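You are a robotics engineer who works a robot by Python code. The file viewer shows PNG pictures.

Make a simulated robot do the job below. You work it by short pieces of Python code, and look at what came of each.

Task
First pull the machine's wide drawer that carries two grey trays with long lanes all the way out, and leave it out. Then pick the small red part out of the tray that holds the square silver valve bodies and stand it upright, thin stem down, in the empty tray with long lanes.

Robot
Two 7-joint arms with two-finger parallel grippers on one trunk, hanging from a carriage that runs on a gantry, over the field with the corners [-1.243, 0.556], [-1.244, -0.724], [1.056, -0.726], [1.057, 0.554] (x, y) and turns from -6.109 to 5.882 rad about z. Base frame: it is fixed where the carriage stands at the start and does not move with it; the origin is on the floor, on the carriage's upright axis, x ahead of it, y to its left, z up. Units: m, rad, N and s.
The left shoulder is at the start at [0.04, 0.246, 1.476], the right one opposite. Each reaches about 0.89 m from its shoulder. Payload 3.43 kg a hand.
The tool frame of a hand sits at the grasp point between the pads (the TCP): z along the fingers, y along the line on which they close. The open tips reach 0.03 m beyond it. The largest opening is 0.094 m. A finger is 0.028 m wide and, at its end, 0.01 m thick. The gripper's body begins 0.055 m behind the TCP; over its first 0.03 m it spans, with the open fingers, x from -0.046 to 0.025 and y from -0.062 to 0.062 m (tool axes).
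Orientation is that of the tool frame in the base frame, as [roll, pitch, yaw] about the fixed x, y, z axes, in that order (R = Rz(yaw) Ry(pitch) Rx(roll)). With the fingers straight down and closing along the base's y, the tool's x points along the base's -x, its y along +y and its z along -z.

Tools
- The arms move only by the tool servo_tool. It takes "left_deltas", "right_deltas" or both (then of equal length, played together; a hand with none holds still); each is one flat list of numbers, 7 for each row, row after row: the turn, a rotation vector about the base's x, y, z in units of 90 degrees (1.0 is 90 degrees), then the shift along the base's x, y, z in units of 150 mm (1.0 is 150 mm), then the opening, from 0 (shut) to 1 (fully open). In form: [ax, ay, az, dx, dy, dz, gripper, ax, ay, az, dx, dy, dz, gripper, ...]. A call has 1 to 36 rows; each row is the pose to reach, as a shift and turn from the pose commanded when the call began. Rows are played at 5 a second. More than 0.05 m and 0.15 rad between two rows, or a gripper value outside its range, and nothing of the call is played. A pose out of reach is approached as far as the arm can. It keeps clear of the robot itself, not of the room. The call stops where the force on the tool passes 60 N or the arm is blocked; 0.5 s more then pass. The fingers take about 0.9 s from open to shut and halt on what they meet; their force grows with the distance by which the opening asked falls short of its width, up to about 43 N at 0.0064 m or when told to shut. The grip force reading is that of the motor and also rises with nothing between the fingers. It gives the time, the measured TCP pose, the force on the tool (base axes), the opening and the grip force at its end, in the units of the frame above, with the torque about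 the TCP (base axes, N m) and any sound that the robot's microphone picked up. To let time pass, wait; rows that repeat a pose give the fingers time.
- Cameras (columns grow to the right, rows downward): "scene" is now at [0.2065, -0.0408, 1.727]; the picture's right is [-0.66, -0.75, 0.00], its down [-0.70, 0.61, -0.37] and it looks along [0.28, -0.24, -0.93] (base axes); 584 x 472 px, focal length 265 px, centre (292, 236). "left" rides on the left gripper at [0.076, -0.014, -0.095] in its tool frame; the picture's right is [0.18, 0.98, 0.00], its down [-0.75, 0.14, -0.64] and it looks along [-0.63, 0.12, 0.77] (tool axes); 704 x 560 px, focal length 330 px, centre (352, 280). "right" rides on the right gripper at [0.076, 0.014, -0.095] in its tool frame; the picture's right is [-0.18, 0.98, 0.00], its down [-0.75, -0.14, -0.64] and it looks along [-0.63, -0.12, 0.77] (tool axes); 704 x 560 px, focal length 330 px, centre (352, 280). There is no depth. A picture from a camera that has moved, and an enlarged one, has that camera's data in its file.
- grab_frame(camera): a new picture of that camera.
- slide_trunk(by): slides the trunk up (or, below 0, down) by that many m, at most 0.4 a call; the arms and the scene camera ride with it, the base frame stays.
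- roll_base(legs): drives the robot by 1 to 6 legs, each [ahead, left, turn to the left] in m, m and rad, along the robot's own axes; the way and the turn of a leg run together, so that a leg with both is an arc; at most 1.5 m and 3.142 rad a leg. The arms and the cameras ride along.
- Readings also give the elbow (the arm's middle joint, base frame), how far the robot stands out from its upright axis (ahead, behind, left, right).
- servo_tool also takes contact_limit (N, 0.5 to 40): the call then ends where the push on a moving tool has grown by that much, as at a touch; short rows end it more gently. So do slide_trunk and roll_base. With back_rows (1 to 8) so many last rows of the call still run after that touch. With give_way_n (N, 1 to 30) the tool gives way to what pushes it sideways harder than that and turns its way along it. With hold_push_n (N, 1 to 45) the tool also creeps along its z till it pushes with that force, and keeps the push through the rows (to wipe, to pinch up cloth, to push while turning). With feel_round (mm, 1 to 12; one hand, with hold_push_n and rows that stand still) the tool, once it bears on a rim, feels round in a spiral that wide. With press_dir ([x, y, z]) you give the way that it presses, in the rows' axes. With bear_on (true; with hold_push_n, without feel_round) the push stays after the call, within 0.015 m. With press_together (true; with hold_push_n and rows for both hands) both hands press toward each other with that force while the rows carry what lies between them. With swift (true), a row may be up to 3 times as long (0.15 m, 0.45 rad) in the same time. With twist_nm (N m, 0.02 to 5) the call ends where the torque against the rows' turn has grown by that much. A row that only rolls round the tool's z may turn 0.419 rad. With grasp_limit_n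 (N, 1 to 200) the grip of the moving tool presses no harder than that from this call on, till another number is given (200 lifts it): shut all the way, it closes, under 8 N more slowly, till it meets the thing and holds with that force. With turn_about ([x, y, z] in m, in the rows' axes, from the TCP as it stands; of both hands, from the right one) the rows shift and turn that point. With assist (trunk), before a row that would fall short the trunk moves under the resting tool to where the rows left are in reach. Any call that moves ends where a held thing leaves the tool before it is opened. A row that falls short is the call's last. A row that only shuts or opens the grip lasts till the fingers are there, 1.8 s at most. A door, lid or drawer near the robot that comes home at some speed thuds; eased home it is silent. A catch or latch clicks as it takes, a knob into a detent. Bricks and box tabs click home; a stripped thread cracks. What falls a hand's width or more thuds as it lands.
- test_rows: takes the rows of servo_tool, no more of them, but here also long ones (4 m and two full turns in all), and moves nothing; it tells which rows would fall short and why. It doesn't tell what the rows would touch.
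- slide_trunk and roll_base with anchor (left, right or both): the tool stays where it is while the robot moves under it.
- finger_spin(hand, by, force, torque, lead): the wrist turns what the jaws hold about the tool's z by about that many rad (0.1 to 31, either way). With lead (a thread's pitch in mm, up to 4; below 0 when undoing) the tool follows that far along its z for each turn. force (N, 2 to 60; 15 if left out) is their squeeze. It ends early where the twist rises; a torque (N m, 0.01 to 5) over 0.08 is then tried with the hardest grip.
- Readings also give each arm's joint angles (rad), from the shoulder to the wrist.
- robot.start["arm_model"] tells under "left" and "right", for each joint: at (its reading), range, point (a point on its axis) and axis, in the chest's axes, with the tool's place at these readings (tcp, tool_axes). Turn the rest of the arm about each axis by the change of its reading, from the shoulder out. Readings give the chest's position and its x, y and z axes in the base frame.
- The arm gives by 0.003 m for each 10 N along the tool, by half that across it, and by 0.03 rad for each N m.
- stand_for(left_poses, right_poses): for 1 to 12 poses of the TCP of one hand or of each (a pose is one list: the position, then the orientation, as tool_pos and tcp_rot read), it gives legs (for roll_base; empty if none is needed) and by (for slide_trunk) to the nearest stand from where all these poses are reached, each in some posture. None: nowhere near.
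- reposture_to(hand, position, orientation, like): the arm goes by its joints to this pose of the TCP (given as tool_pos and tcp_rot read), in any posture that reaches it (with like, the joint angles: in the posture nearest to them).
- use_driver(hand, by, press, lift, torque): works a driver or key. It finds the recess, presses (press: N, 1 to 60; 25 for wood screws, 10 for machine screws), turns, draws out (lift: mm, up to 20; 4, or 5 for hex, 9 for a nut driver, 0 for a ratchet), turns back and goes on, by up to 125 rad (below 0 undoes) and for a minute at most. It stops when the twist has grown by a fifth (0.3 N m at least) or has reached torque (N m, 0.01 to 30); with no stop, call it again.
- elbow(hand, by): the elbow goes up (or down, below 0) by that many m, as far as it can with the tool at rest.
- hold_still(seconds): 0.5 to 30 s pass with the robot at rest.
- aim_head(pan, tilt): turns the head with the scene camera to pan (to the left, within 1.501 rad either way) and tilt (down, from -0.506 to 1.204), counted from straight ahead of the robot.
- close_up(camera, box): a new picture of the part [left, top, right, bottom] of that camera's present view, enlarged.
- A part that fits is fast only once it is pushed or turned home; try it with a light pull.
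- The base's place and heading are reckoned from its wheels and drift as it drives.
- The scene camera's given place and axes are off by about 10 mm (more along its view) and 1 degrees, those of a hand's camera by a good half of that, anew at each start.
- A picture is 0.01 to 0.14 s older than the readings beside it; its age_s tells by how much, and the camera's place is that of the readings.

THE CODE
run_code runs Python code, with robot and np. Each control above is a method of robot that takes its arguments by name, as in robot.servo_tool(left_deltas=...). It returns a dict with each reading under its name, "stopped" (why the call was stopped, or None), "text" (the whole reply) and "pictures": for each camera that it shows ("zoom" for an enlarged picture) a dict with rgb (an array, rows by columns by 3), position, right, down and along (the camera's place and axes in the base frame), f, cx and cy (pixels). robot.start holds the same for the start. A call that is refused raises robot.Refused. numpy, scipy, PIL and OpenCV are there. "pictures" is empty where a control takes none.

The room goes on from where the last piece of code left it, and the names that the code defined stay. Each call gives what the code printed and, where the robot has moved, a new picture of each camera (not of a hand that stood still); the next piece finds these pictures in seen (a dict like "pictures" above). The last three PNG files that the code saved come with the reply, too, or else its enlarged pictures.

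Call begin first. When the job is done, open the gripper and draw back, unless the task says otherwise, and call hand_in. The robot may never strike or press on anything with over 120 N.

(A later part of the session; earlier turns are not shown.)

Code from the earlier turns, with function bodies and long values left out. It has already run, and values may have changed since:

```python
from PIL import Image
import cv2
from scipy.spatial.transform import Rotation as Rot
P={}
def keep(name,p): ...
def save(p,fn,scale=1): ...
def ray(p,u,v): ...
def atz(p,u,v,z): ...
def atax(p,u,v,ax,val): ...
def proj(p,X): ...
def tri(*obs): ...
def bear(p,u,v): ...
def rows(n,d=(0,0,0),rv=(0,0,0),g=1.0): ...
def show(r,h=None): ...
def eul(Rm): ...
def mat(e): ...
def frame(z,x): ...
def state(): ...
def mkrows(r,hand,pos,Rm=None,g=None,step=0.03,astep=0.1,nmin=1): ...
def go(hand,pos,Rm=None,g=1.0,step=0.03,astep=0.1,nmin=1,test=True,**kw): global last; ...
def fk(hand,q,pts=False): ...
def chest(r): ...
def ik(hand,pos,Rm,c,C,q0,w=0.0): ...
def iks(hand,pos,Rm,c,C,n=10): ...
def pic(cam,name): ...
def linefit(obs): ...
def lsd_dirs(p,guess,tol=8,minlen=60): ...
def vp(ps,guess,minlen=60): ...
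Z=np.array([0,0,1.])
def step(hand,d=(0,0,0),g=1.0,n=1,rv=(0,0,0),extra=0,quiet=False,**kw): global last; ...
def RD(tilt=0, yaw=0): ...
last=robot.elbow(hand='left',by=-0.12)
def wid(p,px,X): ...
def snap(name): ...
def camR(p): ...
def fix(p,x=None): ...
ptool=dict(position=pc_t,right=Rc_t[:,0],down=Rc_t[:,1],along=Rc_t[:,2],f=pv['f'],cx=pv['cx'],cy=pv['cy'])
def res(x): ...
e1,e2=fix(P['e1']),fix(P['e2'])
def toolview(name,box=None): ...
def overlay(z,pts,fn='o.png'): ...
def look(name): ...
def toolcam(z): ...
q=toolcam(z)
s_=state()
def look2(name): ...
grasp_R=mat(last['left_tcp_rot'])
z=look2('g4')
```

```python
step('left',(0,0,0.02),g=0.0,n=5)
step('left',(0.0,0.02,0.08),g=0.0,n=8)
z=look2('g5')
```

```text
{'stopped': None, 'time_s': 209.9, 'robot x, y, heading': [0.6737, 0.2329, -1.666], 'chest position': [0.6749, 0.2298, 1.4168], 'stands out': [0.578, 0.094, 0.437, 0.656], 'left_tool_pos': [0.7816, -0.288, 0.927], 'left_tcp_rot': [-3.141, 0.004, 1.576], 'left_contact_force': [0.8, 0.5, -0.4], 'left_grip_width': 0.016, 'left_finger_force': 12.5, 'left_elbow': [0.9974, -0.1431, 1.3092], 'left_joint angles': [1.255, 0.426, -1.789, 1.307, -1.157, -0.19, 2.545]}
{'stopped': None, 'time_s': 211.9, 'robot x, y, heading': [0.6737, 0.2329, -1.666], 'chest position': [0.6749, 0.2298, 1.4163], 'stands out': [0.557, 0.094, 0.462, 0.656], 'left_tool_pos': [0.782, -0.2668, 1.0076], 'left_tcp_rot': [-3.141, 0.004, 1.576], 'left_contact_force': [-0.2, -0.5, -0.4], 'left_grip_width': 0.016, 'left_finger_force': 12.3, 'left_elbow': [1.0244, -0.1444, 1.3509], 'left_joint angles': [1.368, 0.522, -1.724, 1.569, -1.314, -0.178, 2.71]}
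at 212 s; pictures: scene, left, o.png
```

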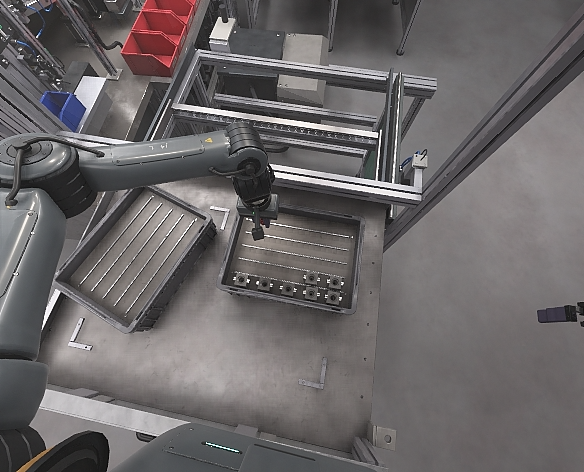

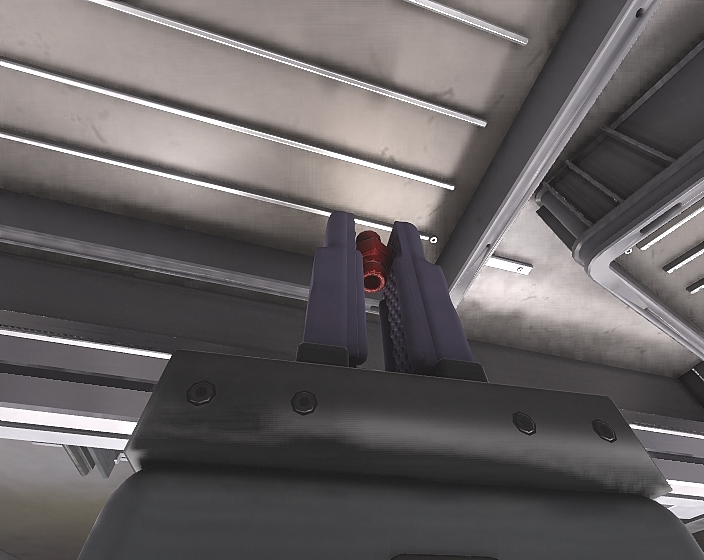

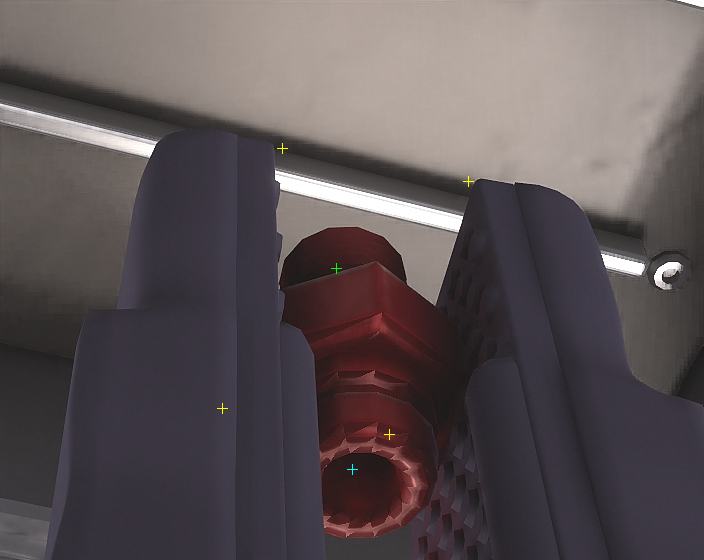

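```python
xdir=np.degrees(np.arctan2(grasp_R[1,0],grasp_R[0,0]));print(xdir)
RP=Rot.from_rotvec(Z*np.radians(-21.6-xdir)).as_matrix()@grasp_R
place=np.array([1.150,-0.15,0.0])
Rmid=Rot.from_rotvec(Z*(-0.8)).as_matrix()@grasp_R
if go('left',[1.0,-0.18,1.0],Rmid,g=0.0,step=0.02,astep=0.07) is not None:
    go('left',[place[0],place[1],0.98],RP,g=0.0,step=0.02,astep=0.07)
print(robot.test_rows(left_deltas=rows(8,(0,0,-0.08),g=0.0))['text'])
p=pic('left','p1')
```

```text
90.29814851261774
{'stopped': None, 'time_s': 214.7, 'robot x, y, heading': [0.6737, 0.2329, -1.666], 'chest position': [0.673, 0.2305, 1.4142], 'stands out': [0.451, 0.094, 0.623, 0.656], 'left_tool_pos': [0.9991, -0.1813, 0.9995], 'left_tcp_rot': [3.141, 0.006, 0.775], 'left_contact_force': [-0.1, 0.2, 0.7], 'left_grip_width': 0.016, 'left_finger_force': 12.2, 'left_elbow': [1.2014, -0.017, 1.3844], 'left_joint angles': [1.436, 1.173, -1.908, 1.953, -1.154, -0.216, 1.613]}
{'stopped': None, 'time_s': 218.5, 'robot x, y, heading': [0.6737, 0.2329, -1.666], 'chest position': [0.6732, 0.2306, 1.4142], 'stands out': [0.418, 0.094, 0.645, 0.656], 'left_tool_pos': [1.1507, -0.1503, 0.9797], 'left_tcp_rot': [-3.142, 0.004, -0.382], 'left_contact_force': [0.5, -0.4, -0.6], 'left_grip_width': 0.016, 'left_finger_force': 13.0, 'left_elbow': [1.2433, 0.0739, 1.3932], 'left_joint angles': [1.407, 1.47, -1.951, 1.796, -1.044, -0.127, 0.007]}
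every row is in reach
at 219 s; pictures: scene, left
```

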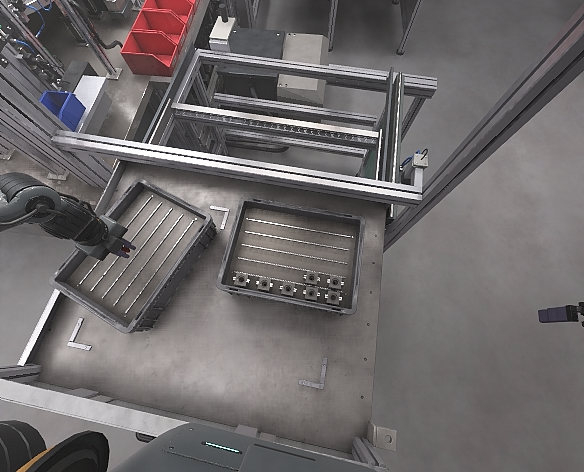

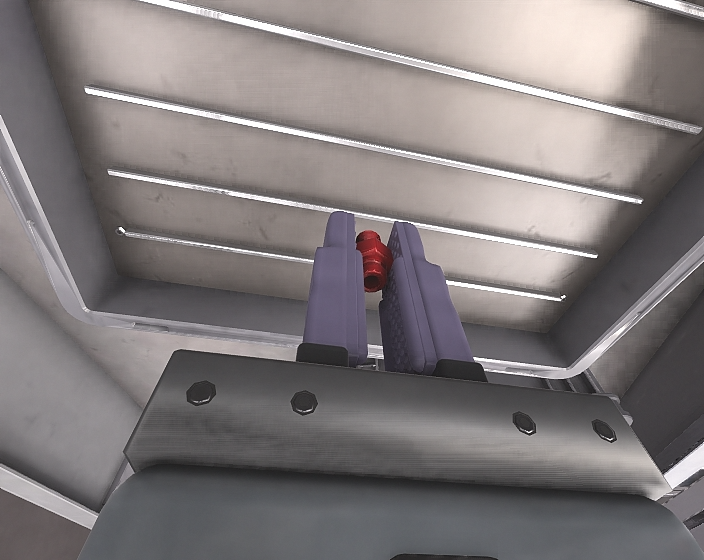

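```python
q=fix(P['p1']);T=np.array(last['left_tool_pos']);Rt=mat(last['left_tcp_rot'])
for nm,a,b in (('r2',(108,173),(597,256)),('r3',(85,91),(642,202))):
    A=atz(q,*a,0.878);B=atz(q,*b,0.878);print(nm,(Rt.T@(A-T)).round(4),(Rt.T@(B-T)).round(4),np.linalg.norm(A-B))
print(tri((q,597,256),(e1,311,345),(e2,324,355)),tri((q,642,202),(e1,348,349),(e2,361,353)))
go('left',[place[0],place[1],0.918],RP,g=0.0,step=0.006,contact_limit=3)
q=fix(pic('left','p2'));z=look2('g6')
```

```text
r2 [-0.0252 -0.1478  0.1017] [-0.0216  0.1796  0.1019] 0.32736186211929275
r3 [ 0.0186 -0.1482  0.1016] [0.0213 0.18   0.1017] 0.32827056921874825
(array([ 1.0638, -0.3085,  0.876 ]), [0.0018, 0.0011, 0.001]) (array([ 1.1036, -0.3245,  0.8762]), [0.002, 0.0017, 0.0006])
{'stopped': None, 'time_s': 221.4, 'robot x, y, heading': [0.6737, 0.2329, -1.666], 'chest position': [0.6731, 0.2306, 1.4143], 'stands out': [0.418, 0.094, 0.638, 0.656], 'left_tool_pos': [1.1498, -0.15, 0.9194], 'left_tcp_rot': [-3.139, 0.002, -0.372], 'left_contact_force': [0.6, 0.1, -0.3], 'left_grip_width': 0.016, 'left_finger_force': 12.5, 'left_elbow': [1.2278, 0.0436, 1.3757], 'left_joint angles': [1.332, 1.358, -2.07, 1.677, -0.846, -0.117, 0.01]}
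at 221 s; pictures: scene, left, o.png
```

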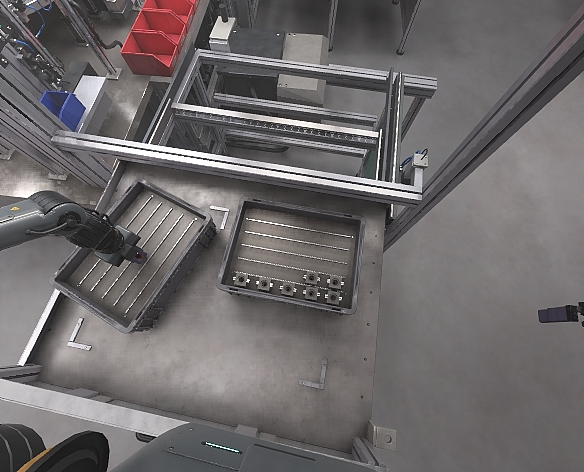

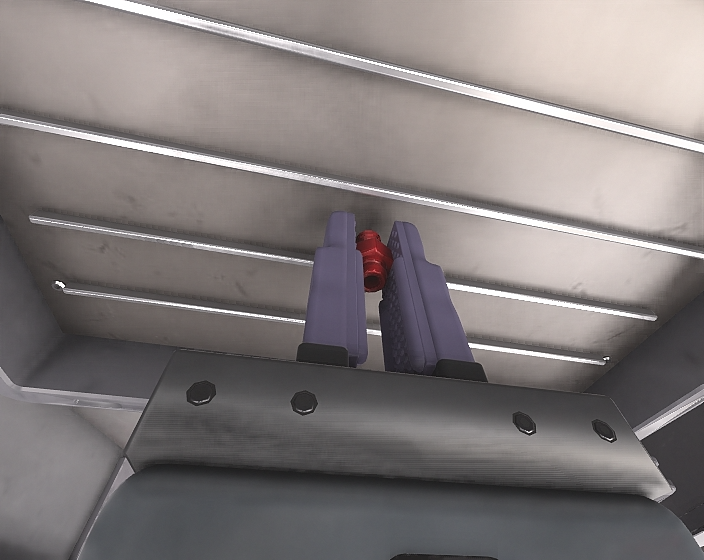

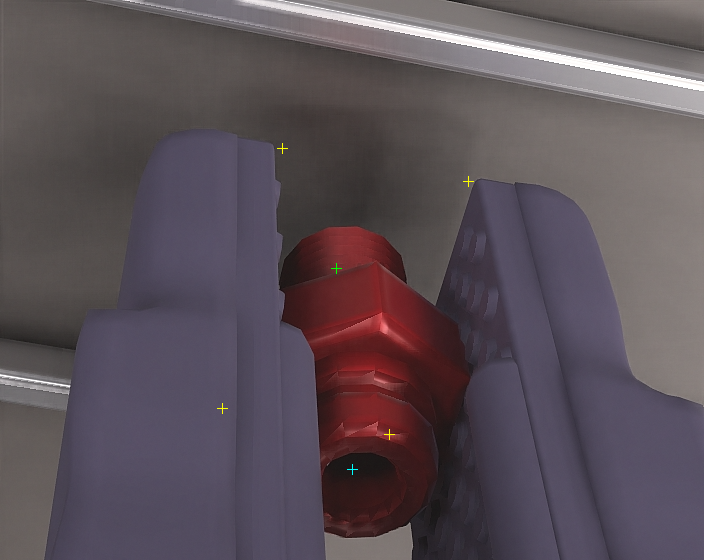

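```python
f0=robot.hold_still(seconds=1.5)['left_contact_force'];print('f0',f0)
step('left',(0,0,-0.008),g=0.0,n=8,contact_limit=2.5)
for i in range(10):
    step('left',(0,0,-0.001),g=0.0,n=1,quiet=True)
    last=robot.hold_still(seconds=1.0)
    f=last.get('left_mean force',last['left_contact_force'])
    print(last['left_tool_pos'],last['left_tcp_rot'],f)
    if f[2]-f0[2]>0.9: break
z=look2('g7')
```

```text
f0 [0.5, -1.4, -0.9]
{'stopped': None, 'time_s': 224.8, 'robot x, y, heading': [0.6737, 0.2329, -1.666], 'chest position': [0.6731, 0.2307, 1.4143], 'stands out': [0.418, 0.094, 0.637, 0.656], 'left_tool_pos': [1.1505, -0.1505, 0.9097], 'left_tcp_rot': [-3.139, 0.002, -0.373], 'left_contact_force': [-0.4, -0.4, 0.6], 'left_grip_width': 0.016, 'left_finger_force': 12.7, 'left_elbow': [1.229, 0.0425, 1.3746], 'left_joint angles': [1.312, 1.344, -2.075, 1.658, -0.822, -0.113, 0.007]}
[1.151, -0.1507, 0.909] [-3.14, 0.002, -0.372] [-0.14, -0.12, -0.49]
[1.1495, -0.151, 0.9097] [-3.14, 0.002, -0.372] [0.0, -0.2, -0.27]
[1.1505, -0.15, 0.9088] [-3.14, 0.002, -0.372] [-0.29, 0.12, -0.25]
[1.1498, -0.1496, 0.9069] [-3.14, 0.002, -0.372] [0.35, 0.09, 1.09]
at 231 s; pictures: scene, left, o.png
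```

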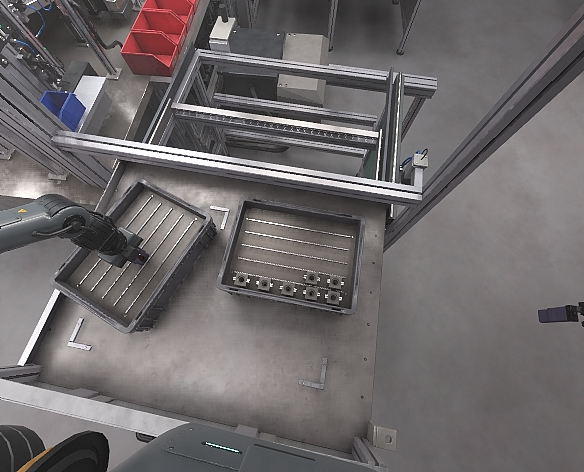

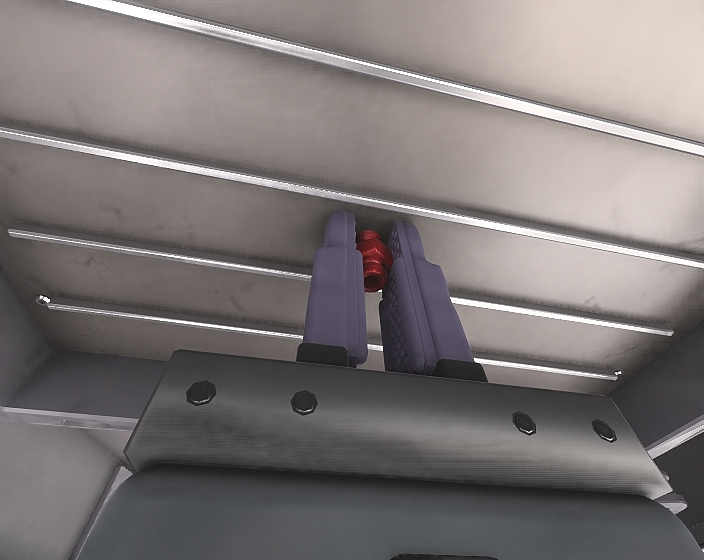

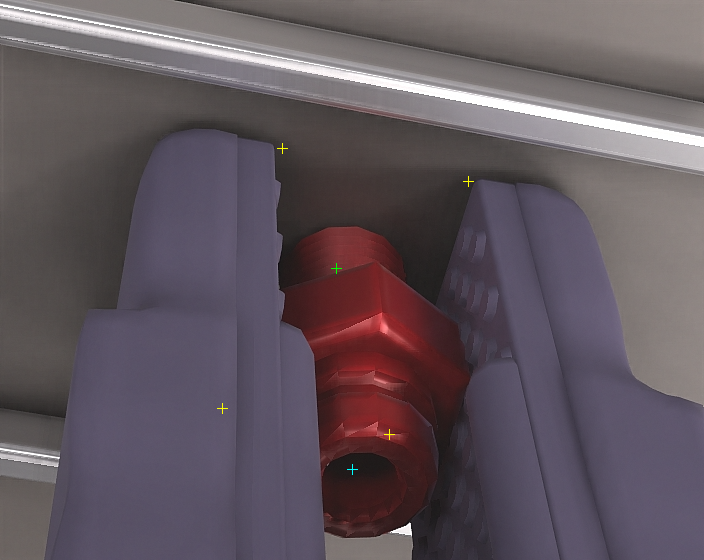

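```python
last=robot.hold_still(seconds=1.5);fm=last['left_mean force'];print(fm)
if fm[2]>0.5:
    rr=[]
    for w in (0.0195,0.0195,0.0195,0.0195,0.023,0.023,0.027,0.032,0.038,0.045,0.045,0.045):
        rr+=[0,0,0,0,0,0,w/0.094]
    last=robot.servo_tool(left_deltas=rr);show(last,'left')
z=look2('g8')
```

```text
[0.42, -0.15, 1.01]
{'stopped': None, 'time_s': 234.7, 'robot x, y, heading': [0.6737, 0.2329, -1.666], 'chest position': [0.6731, 0.2306, 1.4143], 'stands out': [0.418, 0.094, 0.636, 0.656], 'left_tool_pos': [1.1494, -0.1503, 0.9063], 'left_tcp_rot': [-3.14, 0.002, -0.372], 'left_contact_force': [0.3, 0.9, 0.2], 'left_grip_width': 0.0455, 'left_finger_force': 0.0, 'left_elbow': [1.2261, 0.0398, 1.3705], 'left_joint angles': [1.302, 1.332, -2.075, 1.649, -0.808, -0.115, 0.01]}
at 235 s; pictures: scene, left, o.png
```

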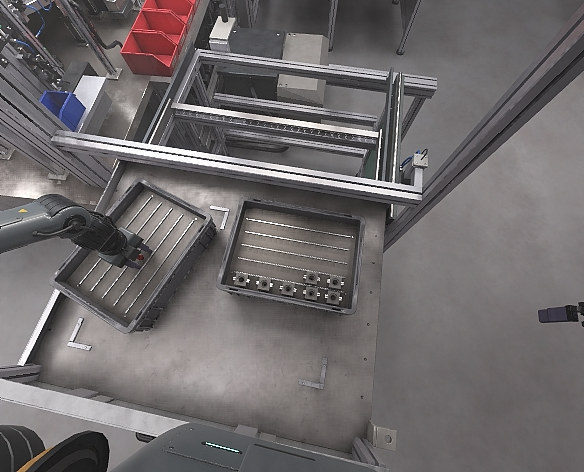

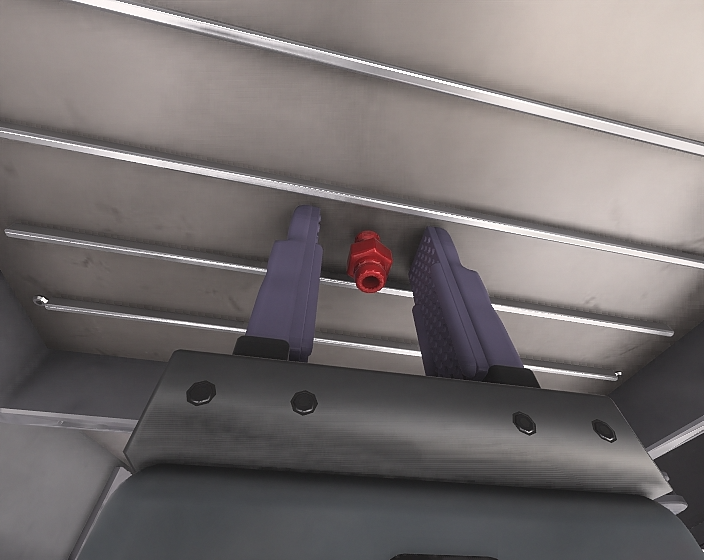

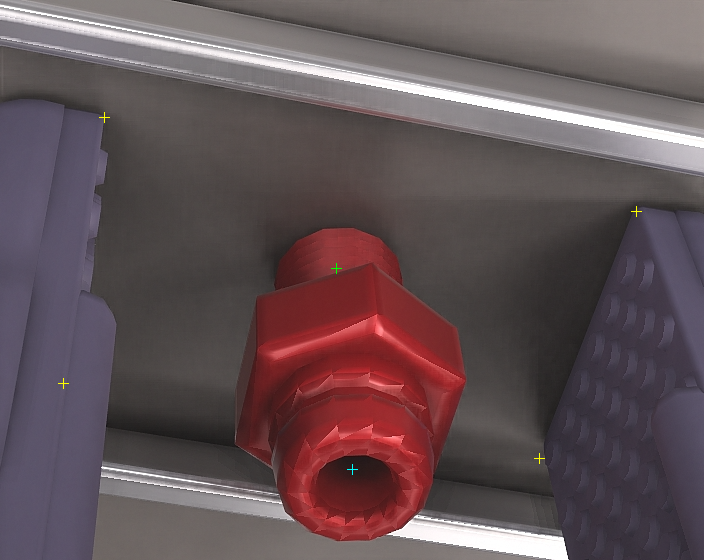

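```python
step('left',(0,0,0.05),g=0.48,n=10)
step('left',(0,0,0.10),g=1.0,n=6)
go('left',[1.15,-0.02,1.06],RD(0.3,-0.5),g=1.0)
last=robot.hold_still(seconds=3)
p=fix(pic('left','fin1'));u,v=proj(p,[1.150,-0.15,0.887]);print(u,v)
robot.close_up(camera='left',box=[int(u-60),int(v-48),int(u+60),int(v+48)])
p=pic('scene','fin2');u,v=proj(p,[1.150,-0.15,0.887])
robot.close_up(camera='scene',box=[int(u-50),int(v-40),int(u+50),int(v+40)])
```

```text
{'stopped': None, 'time_s': 237.1, 'robot x, y, heading': [0.6737, 0.2329, -1.666], 'chest position': [0.6731, 0.2306, 1.4143], 'stands out': [0.418, 0.094, 0.643, 0.656], 'left_tool_pos': [1.1506, -0.1506, 0.9552], 'left_tcp_rot': [-3.14, 0.001, -0.372], 'left_contact_force': [0.4, 0.7, -0.8], 'left_grip_width': 0.0455, 'left_finger_force': 0.1, 'left_elbow': [1.2372, 0.063, 1.3879], 'left_joint angles': [1.386, 1.428, -2.007, 1.754, -0.965, -0.129, 0.014]}
{'stopped': None, 'time_s': 238.7, 'robot x, y, heading': [0.6737, 0.2329, -1.666], 'chest position': [0.6731, 0.2306, 1.4143], 'stands out': [0.418, 0.094, 0.649, 0.656], 'left_tool_pos': [1.1494, -0.1504, 1.0571], 'left_tcp_rot': [3.14, 0.0, -0.373], 'left_contact_force': [0.3, -0.3, -0.4], 'left_grip_width': 0.0937, 'left_finger_force': 0.0, 'left_elbow': [1.2483, 0.1052, 1.4078], 'left_joint angles': [1.529, 1.566, -1.824, 1.915, -1.29, -0.098, 0.058]}
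{'stopped': None, 'time_s': 242.0, 'robot x, y, heading': [0.6737, 0.2329, -1.666], 'chest position': [0.6732, 0.2304, 1.4137], 'stands out': [0.418, 0.213, 0.607, 0.656], 'left_tool_pos': [1.1507, -0.0211, 1.059], 'left_tcp_rot': [-3.138, 0.298, 0.986], 'left_contact_force': [-0.4, 0.0, 0.7], 'left_grip_width': 0.0937, 'left_finger_force': 0.0, 'left_elbow': [1.2189, 0.3193, 1.3867], 'left_joint angles': [1.642, 2.213, -1.977, 2.253, -1.058, -0.106, 1.052]}
422.01817763704946 207.80274152395805
at 245 s; pictures: scene, left, 246_zoom.png, 248_zoom.png
```

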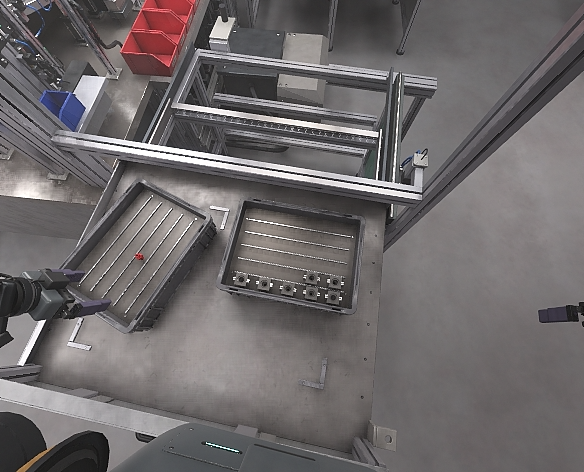

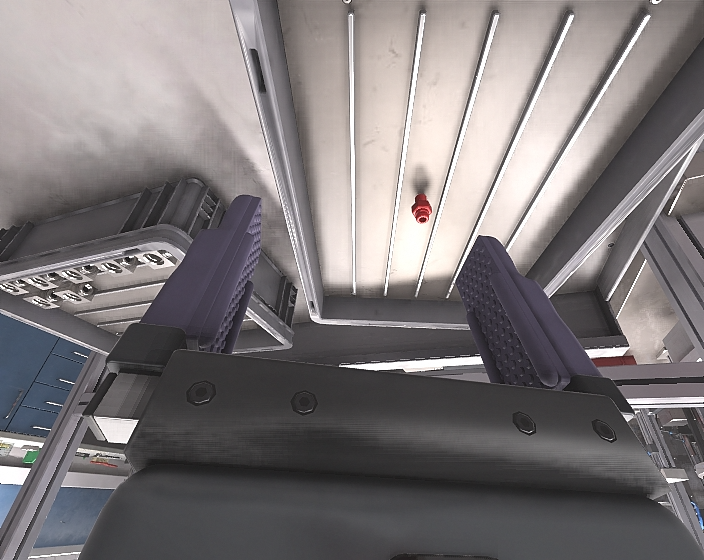

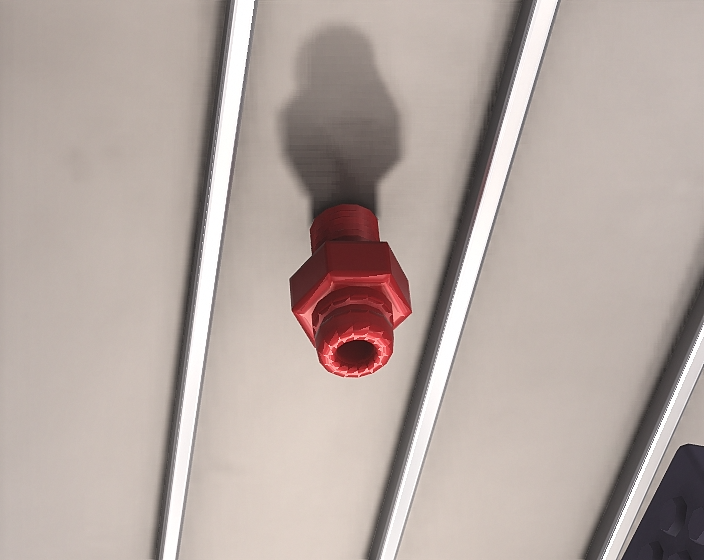

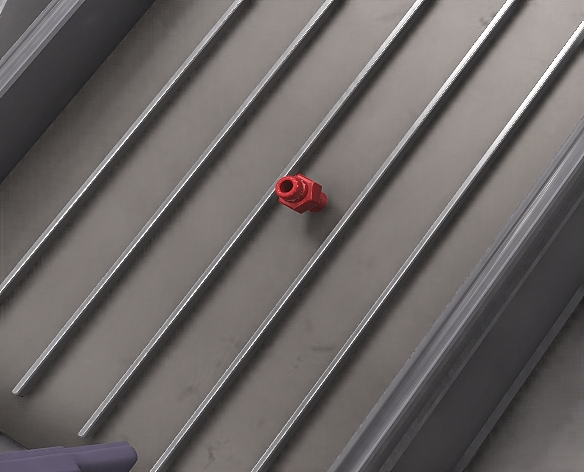

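```python
last=robot.slide_trunk(by=0.11)
last=robot.roll_base(legs=[[-0.30,0,0]]);show(last)
robot.hold_still(seconds=2)
p=pic('scene','fin3')
Image.fromarray(np.concatenate([np.asarray(P['hi1']['rgb']),np.asarray(p['rgb'])],1).astype(np.uint8)).resize((1752,708),Image.LANCZOS).save('cmp.png')
```

```text
{'stopped': None, 'time_s': 249.1, 'robot x, y, heading': [0.7018, 0.5322, -1.659], 'chest position': [0.7016, 0.5296, 1.5231], 'stands out': [0.418, 0.213, 0.607, 0.656], 'left_tool_pos': [1.1795, 0.2819, 1.1691], 'left_tcp_rot': [-3.138, 0.299, 0.992], 'left_contact_force': [-0.9, 0.4, -0.4], 'left_grip_width': 0.0937, 'left_finger_force': 0.0, 'left_elbow': [1.244, 0.6223, 1.4982], 'left_joint angles': [1.651, 2.215, -1.977, 2.251, -1.066, -0.105, 1.051], 'right_tool_pos': [0.077, 0.2136, 1.1597], 'right_tcp_rot': [-3.141, 0.0, 1.482], 'right_contact_force': [-0.6, -0.7, 0.4], 'right_grip_width': 0.0939, 'right_finger_force': 0.1, 'right_elbow': [0.1147, 0.4883, 1.4844], 'right_joint angles': [0.604, 1.449, -0.796, 1.518, -1.379, -0.091, 1.588]}
at 251 s; pictures: scene, right, left, cmp.png
```

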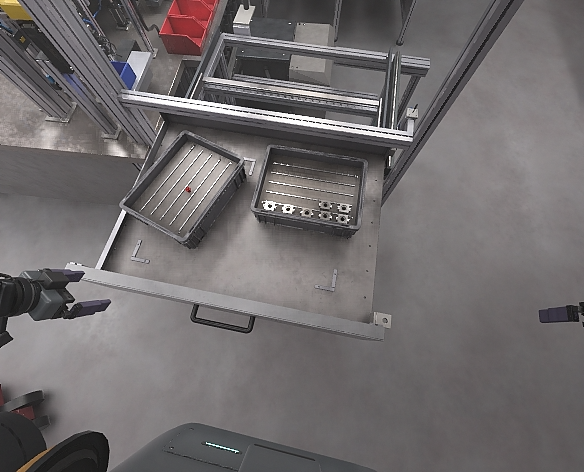

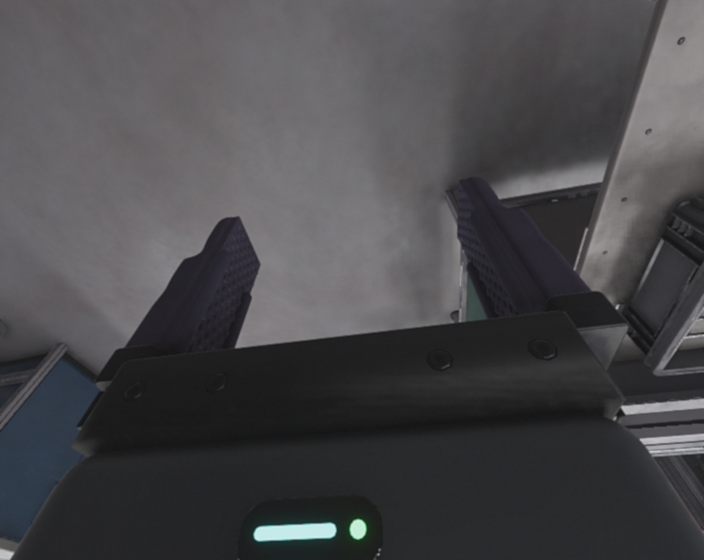

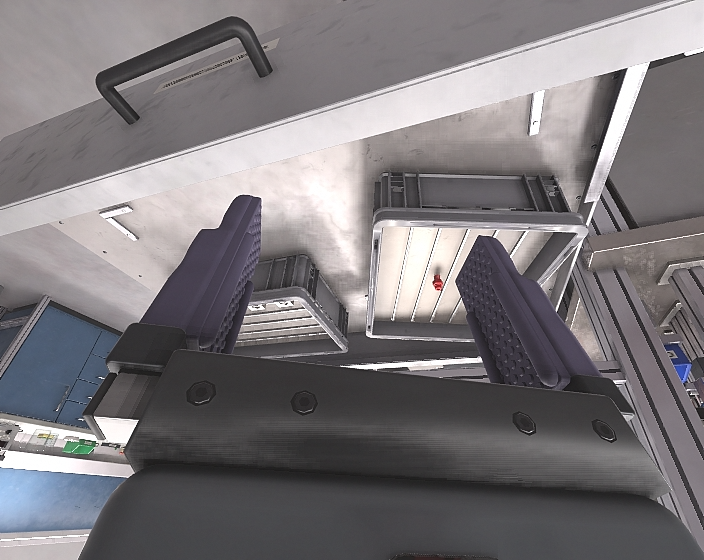

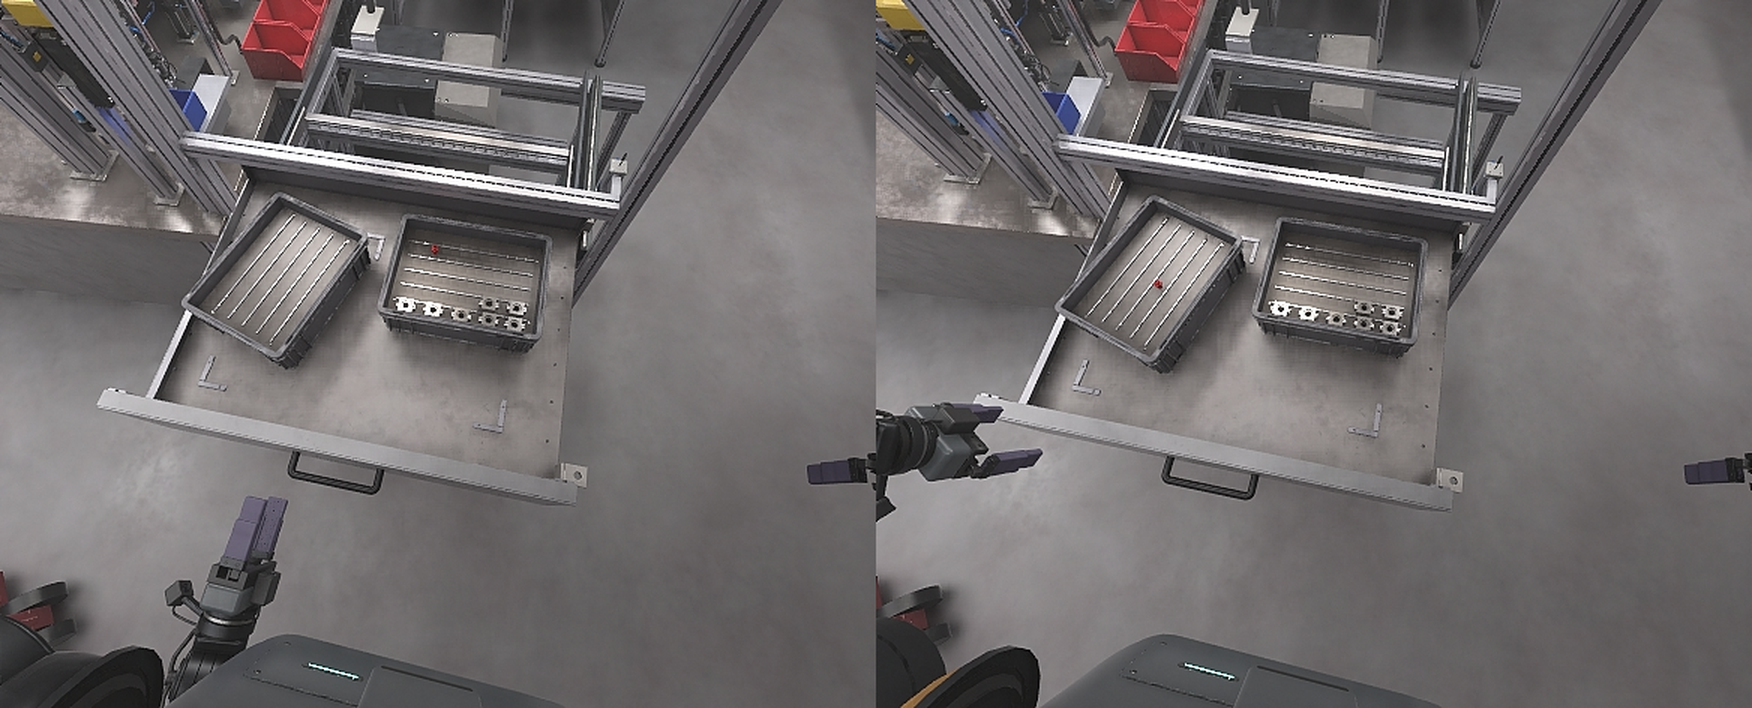

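Request:
hand_in()

```text
Handed in.
```

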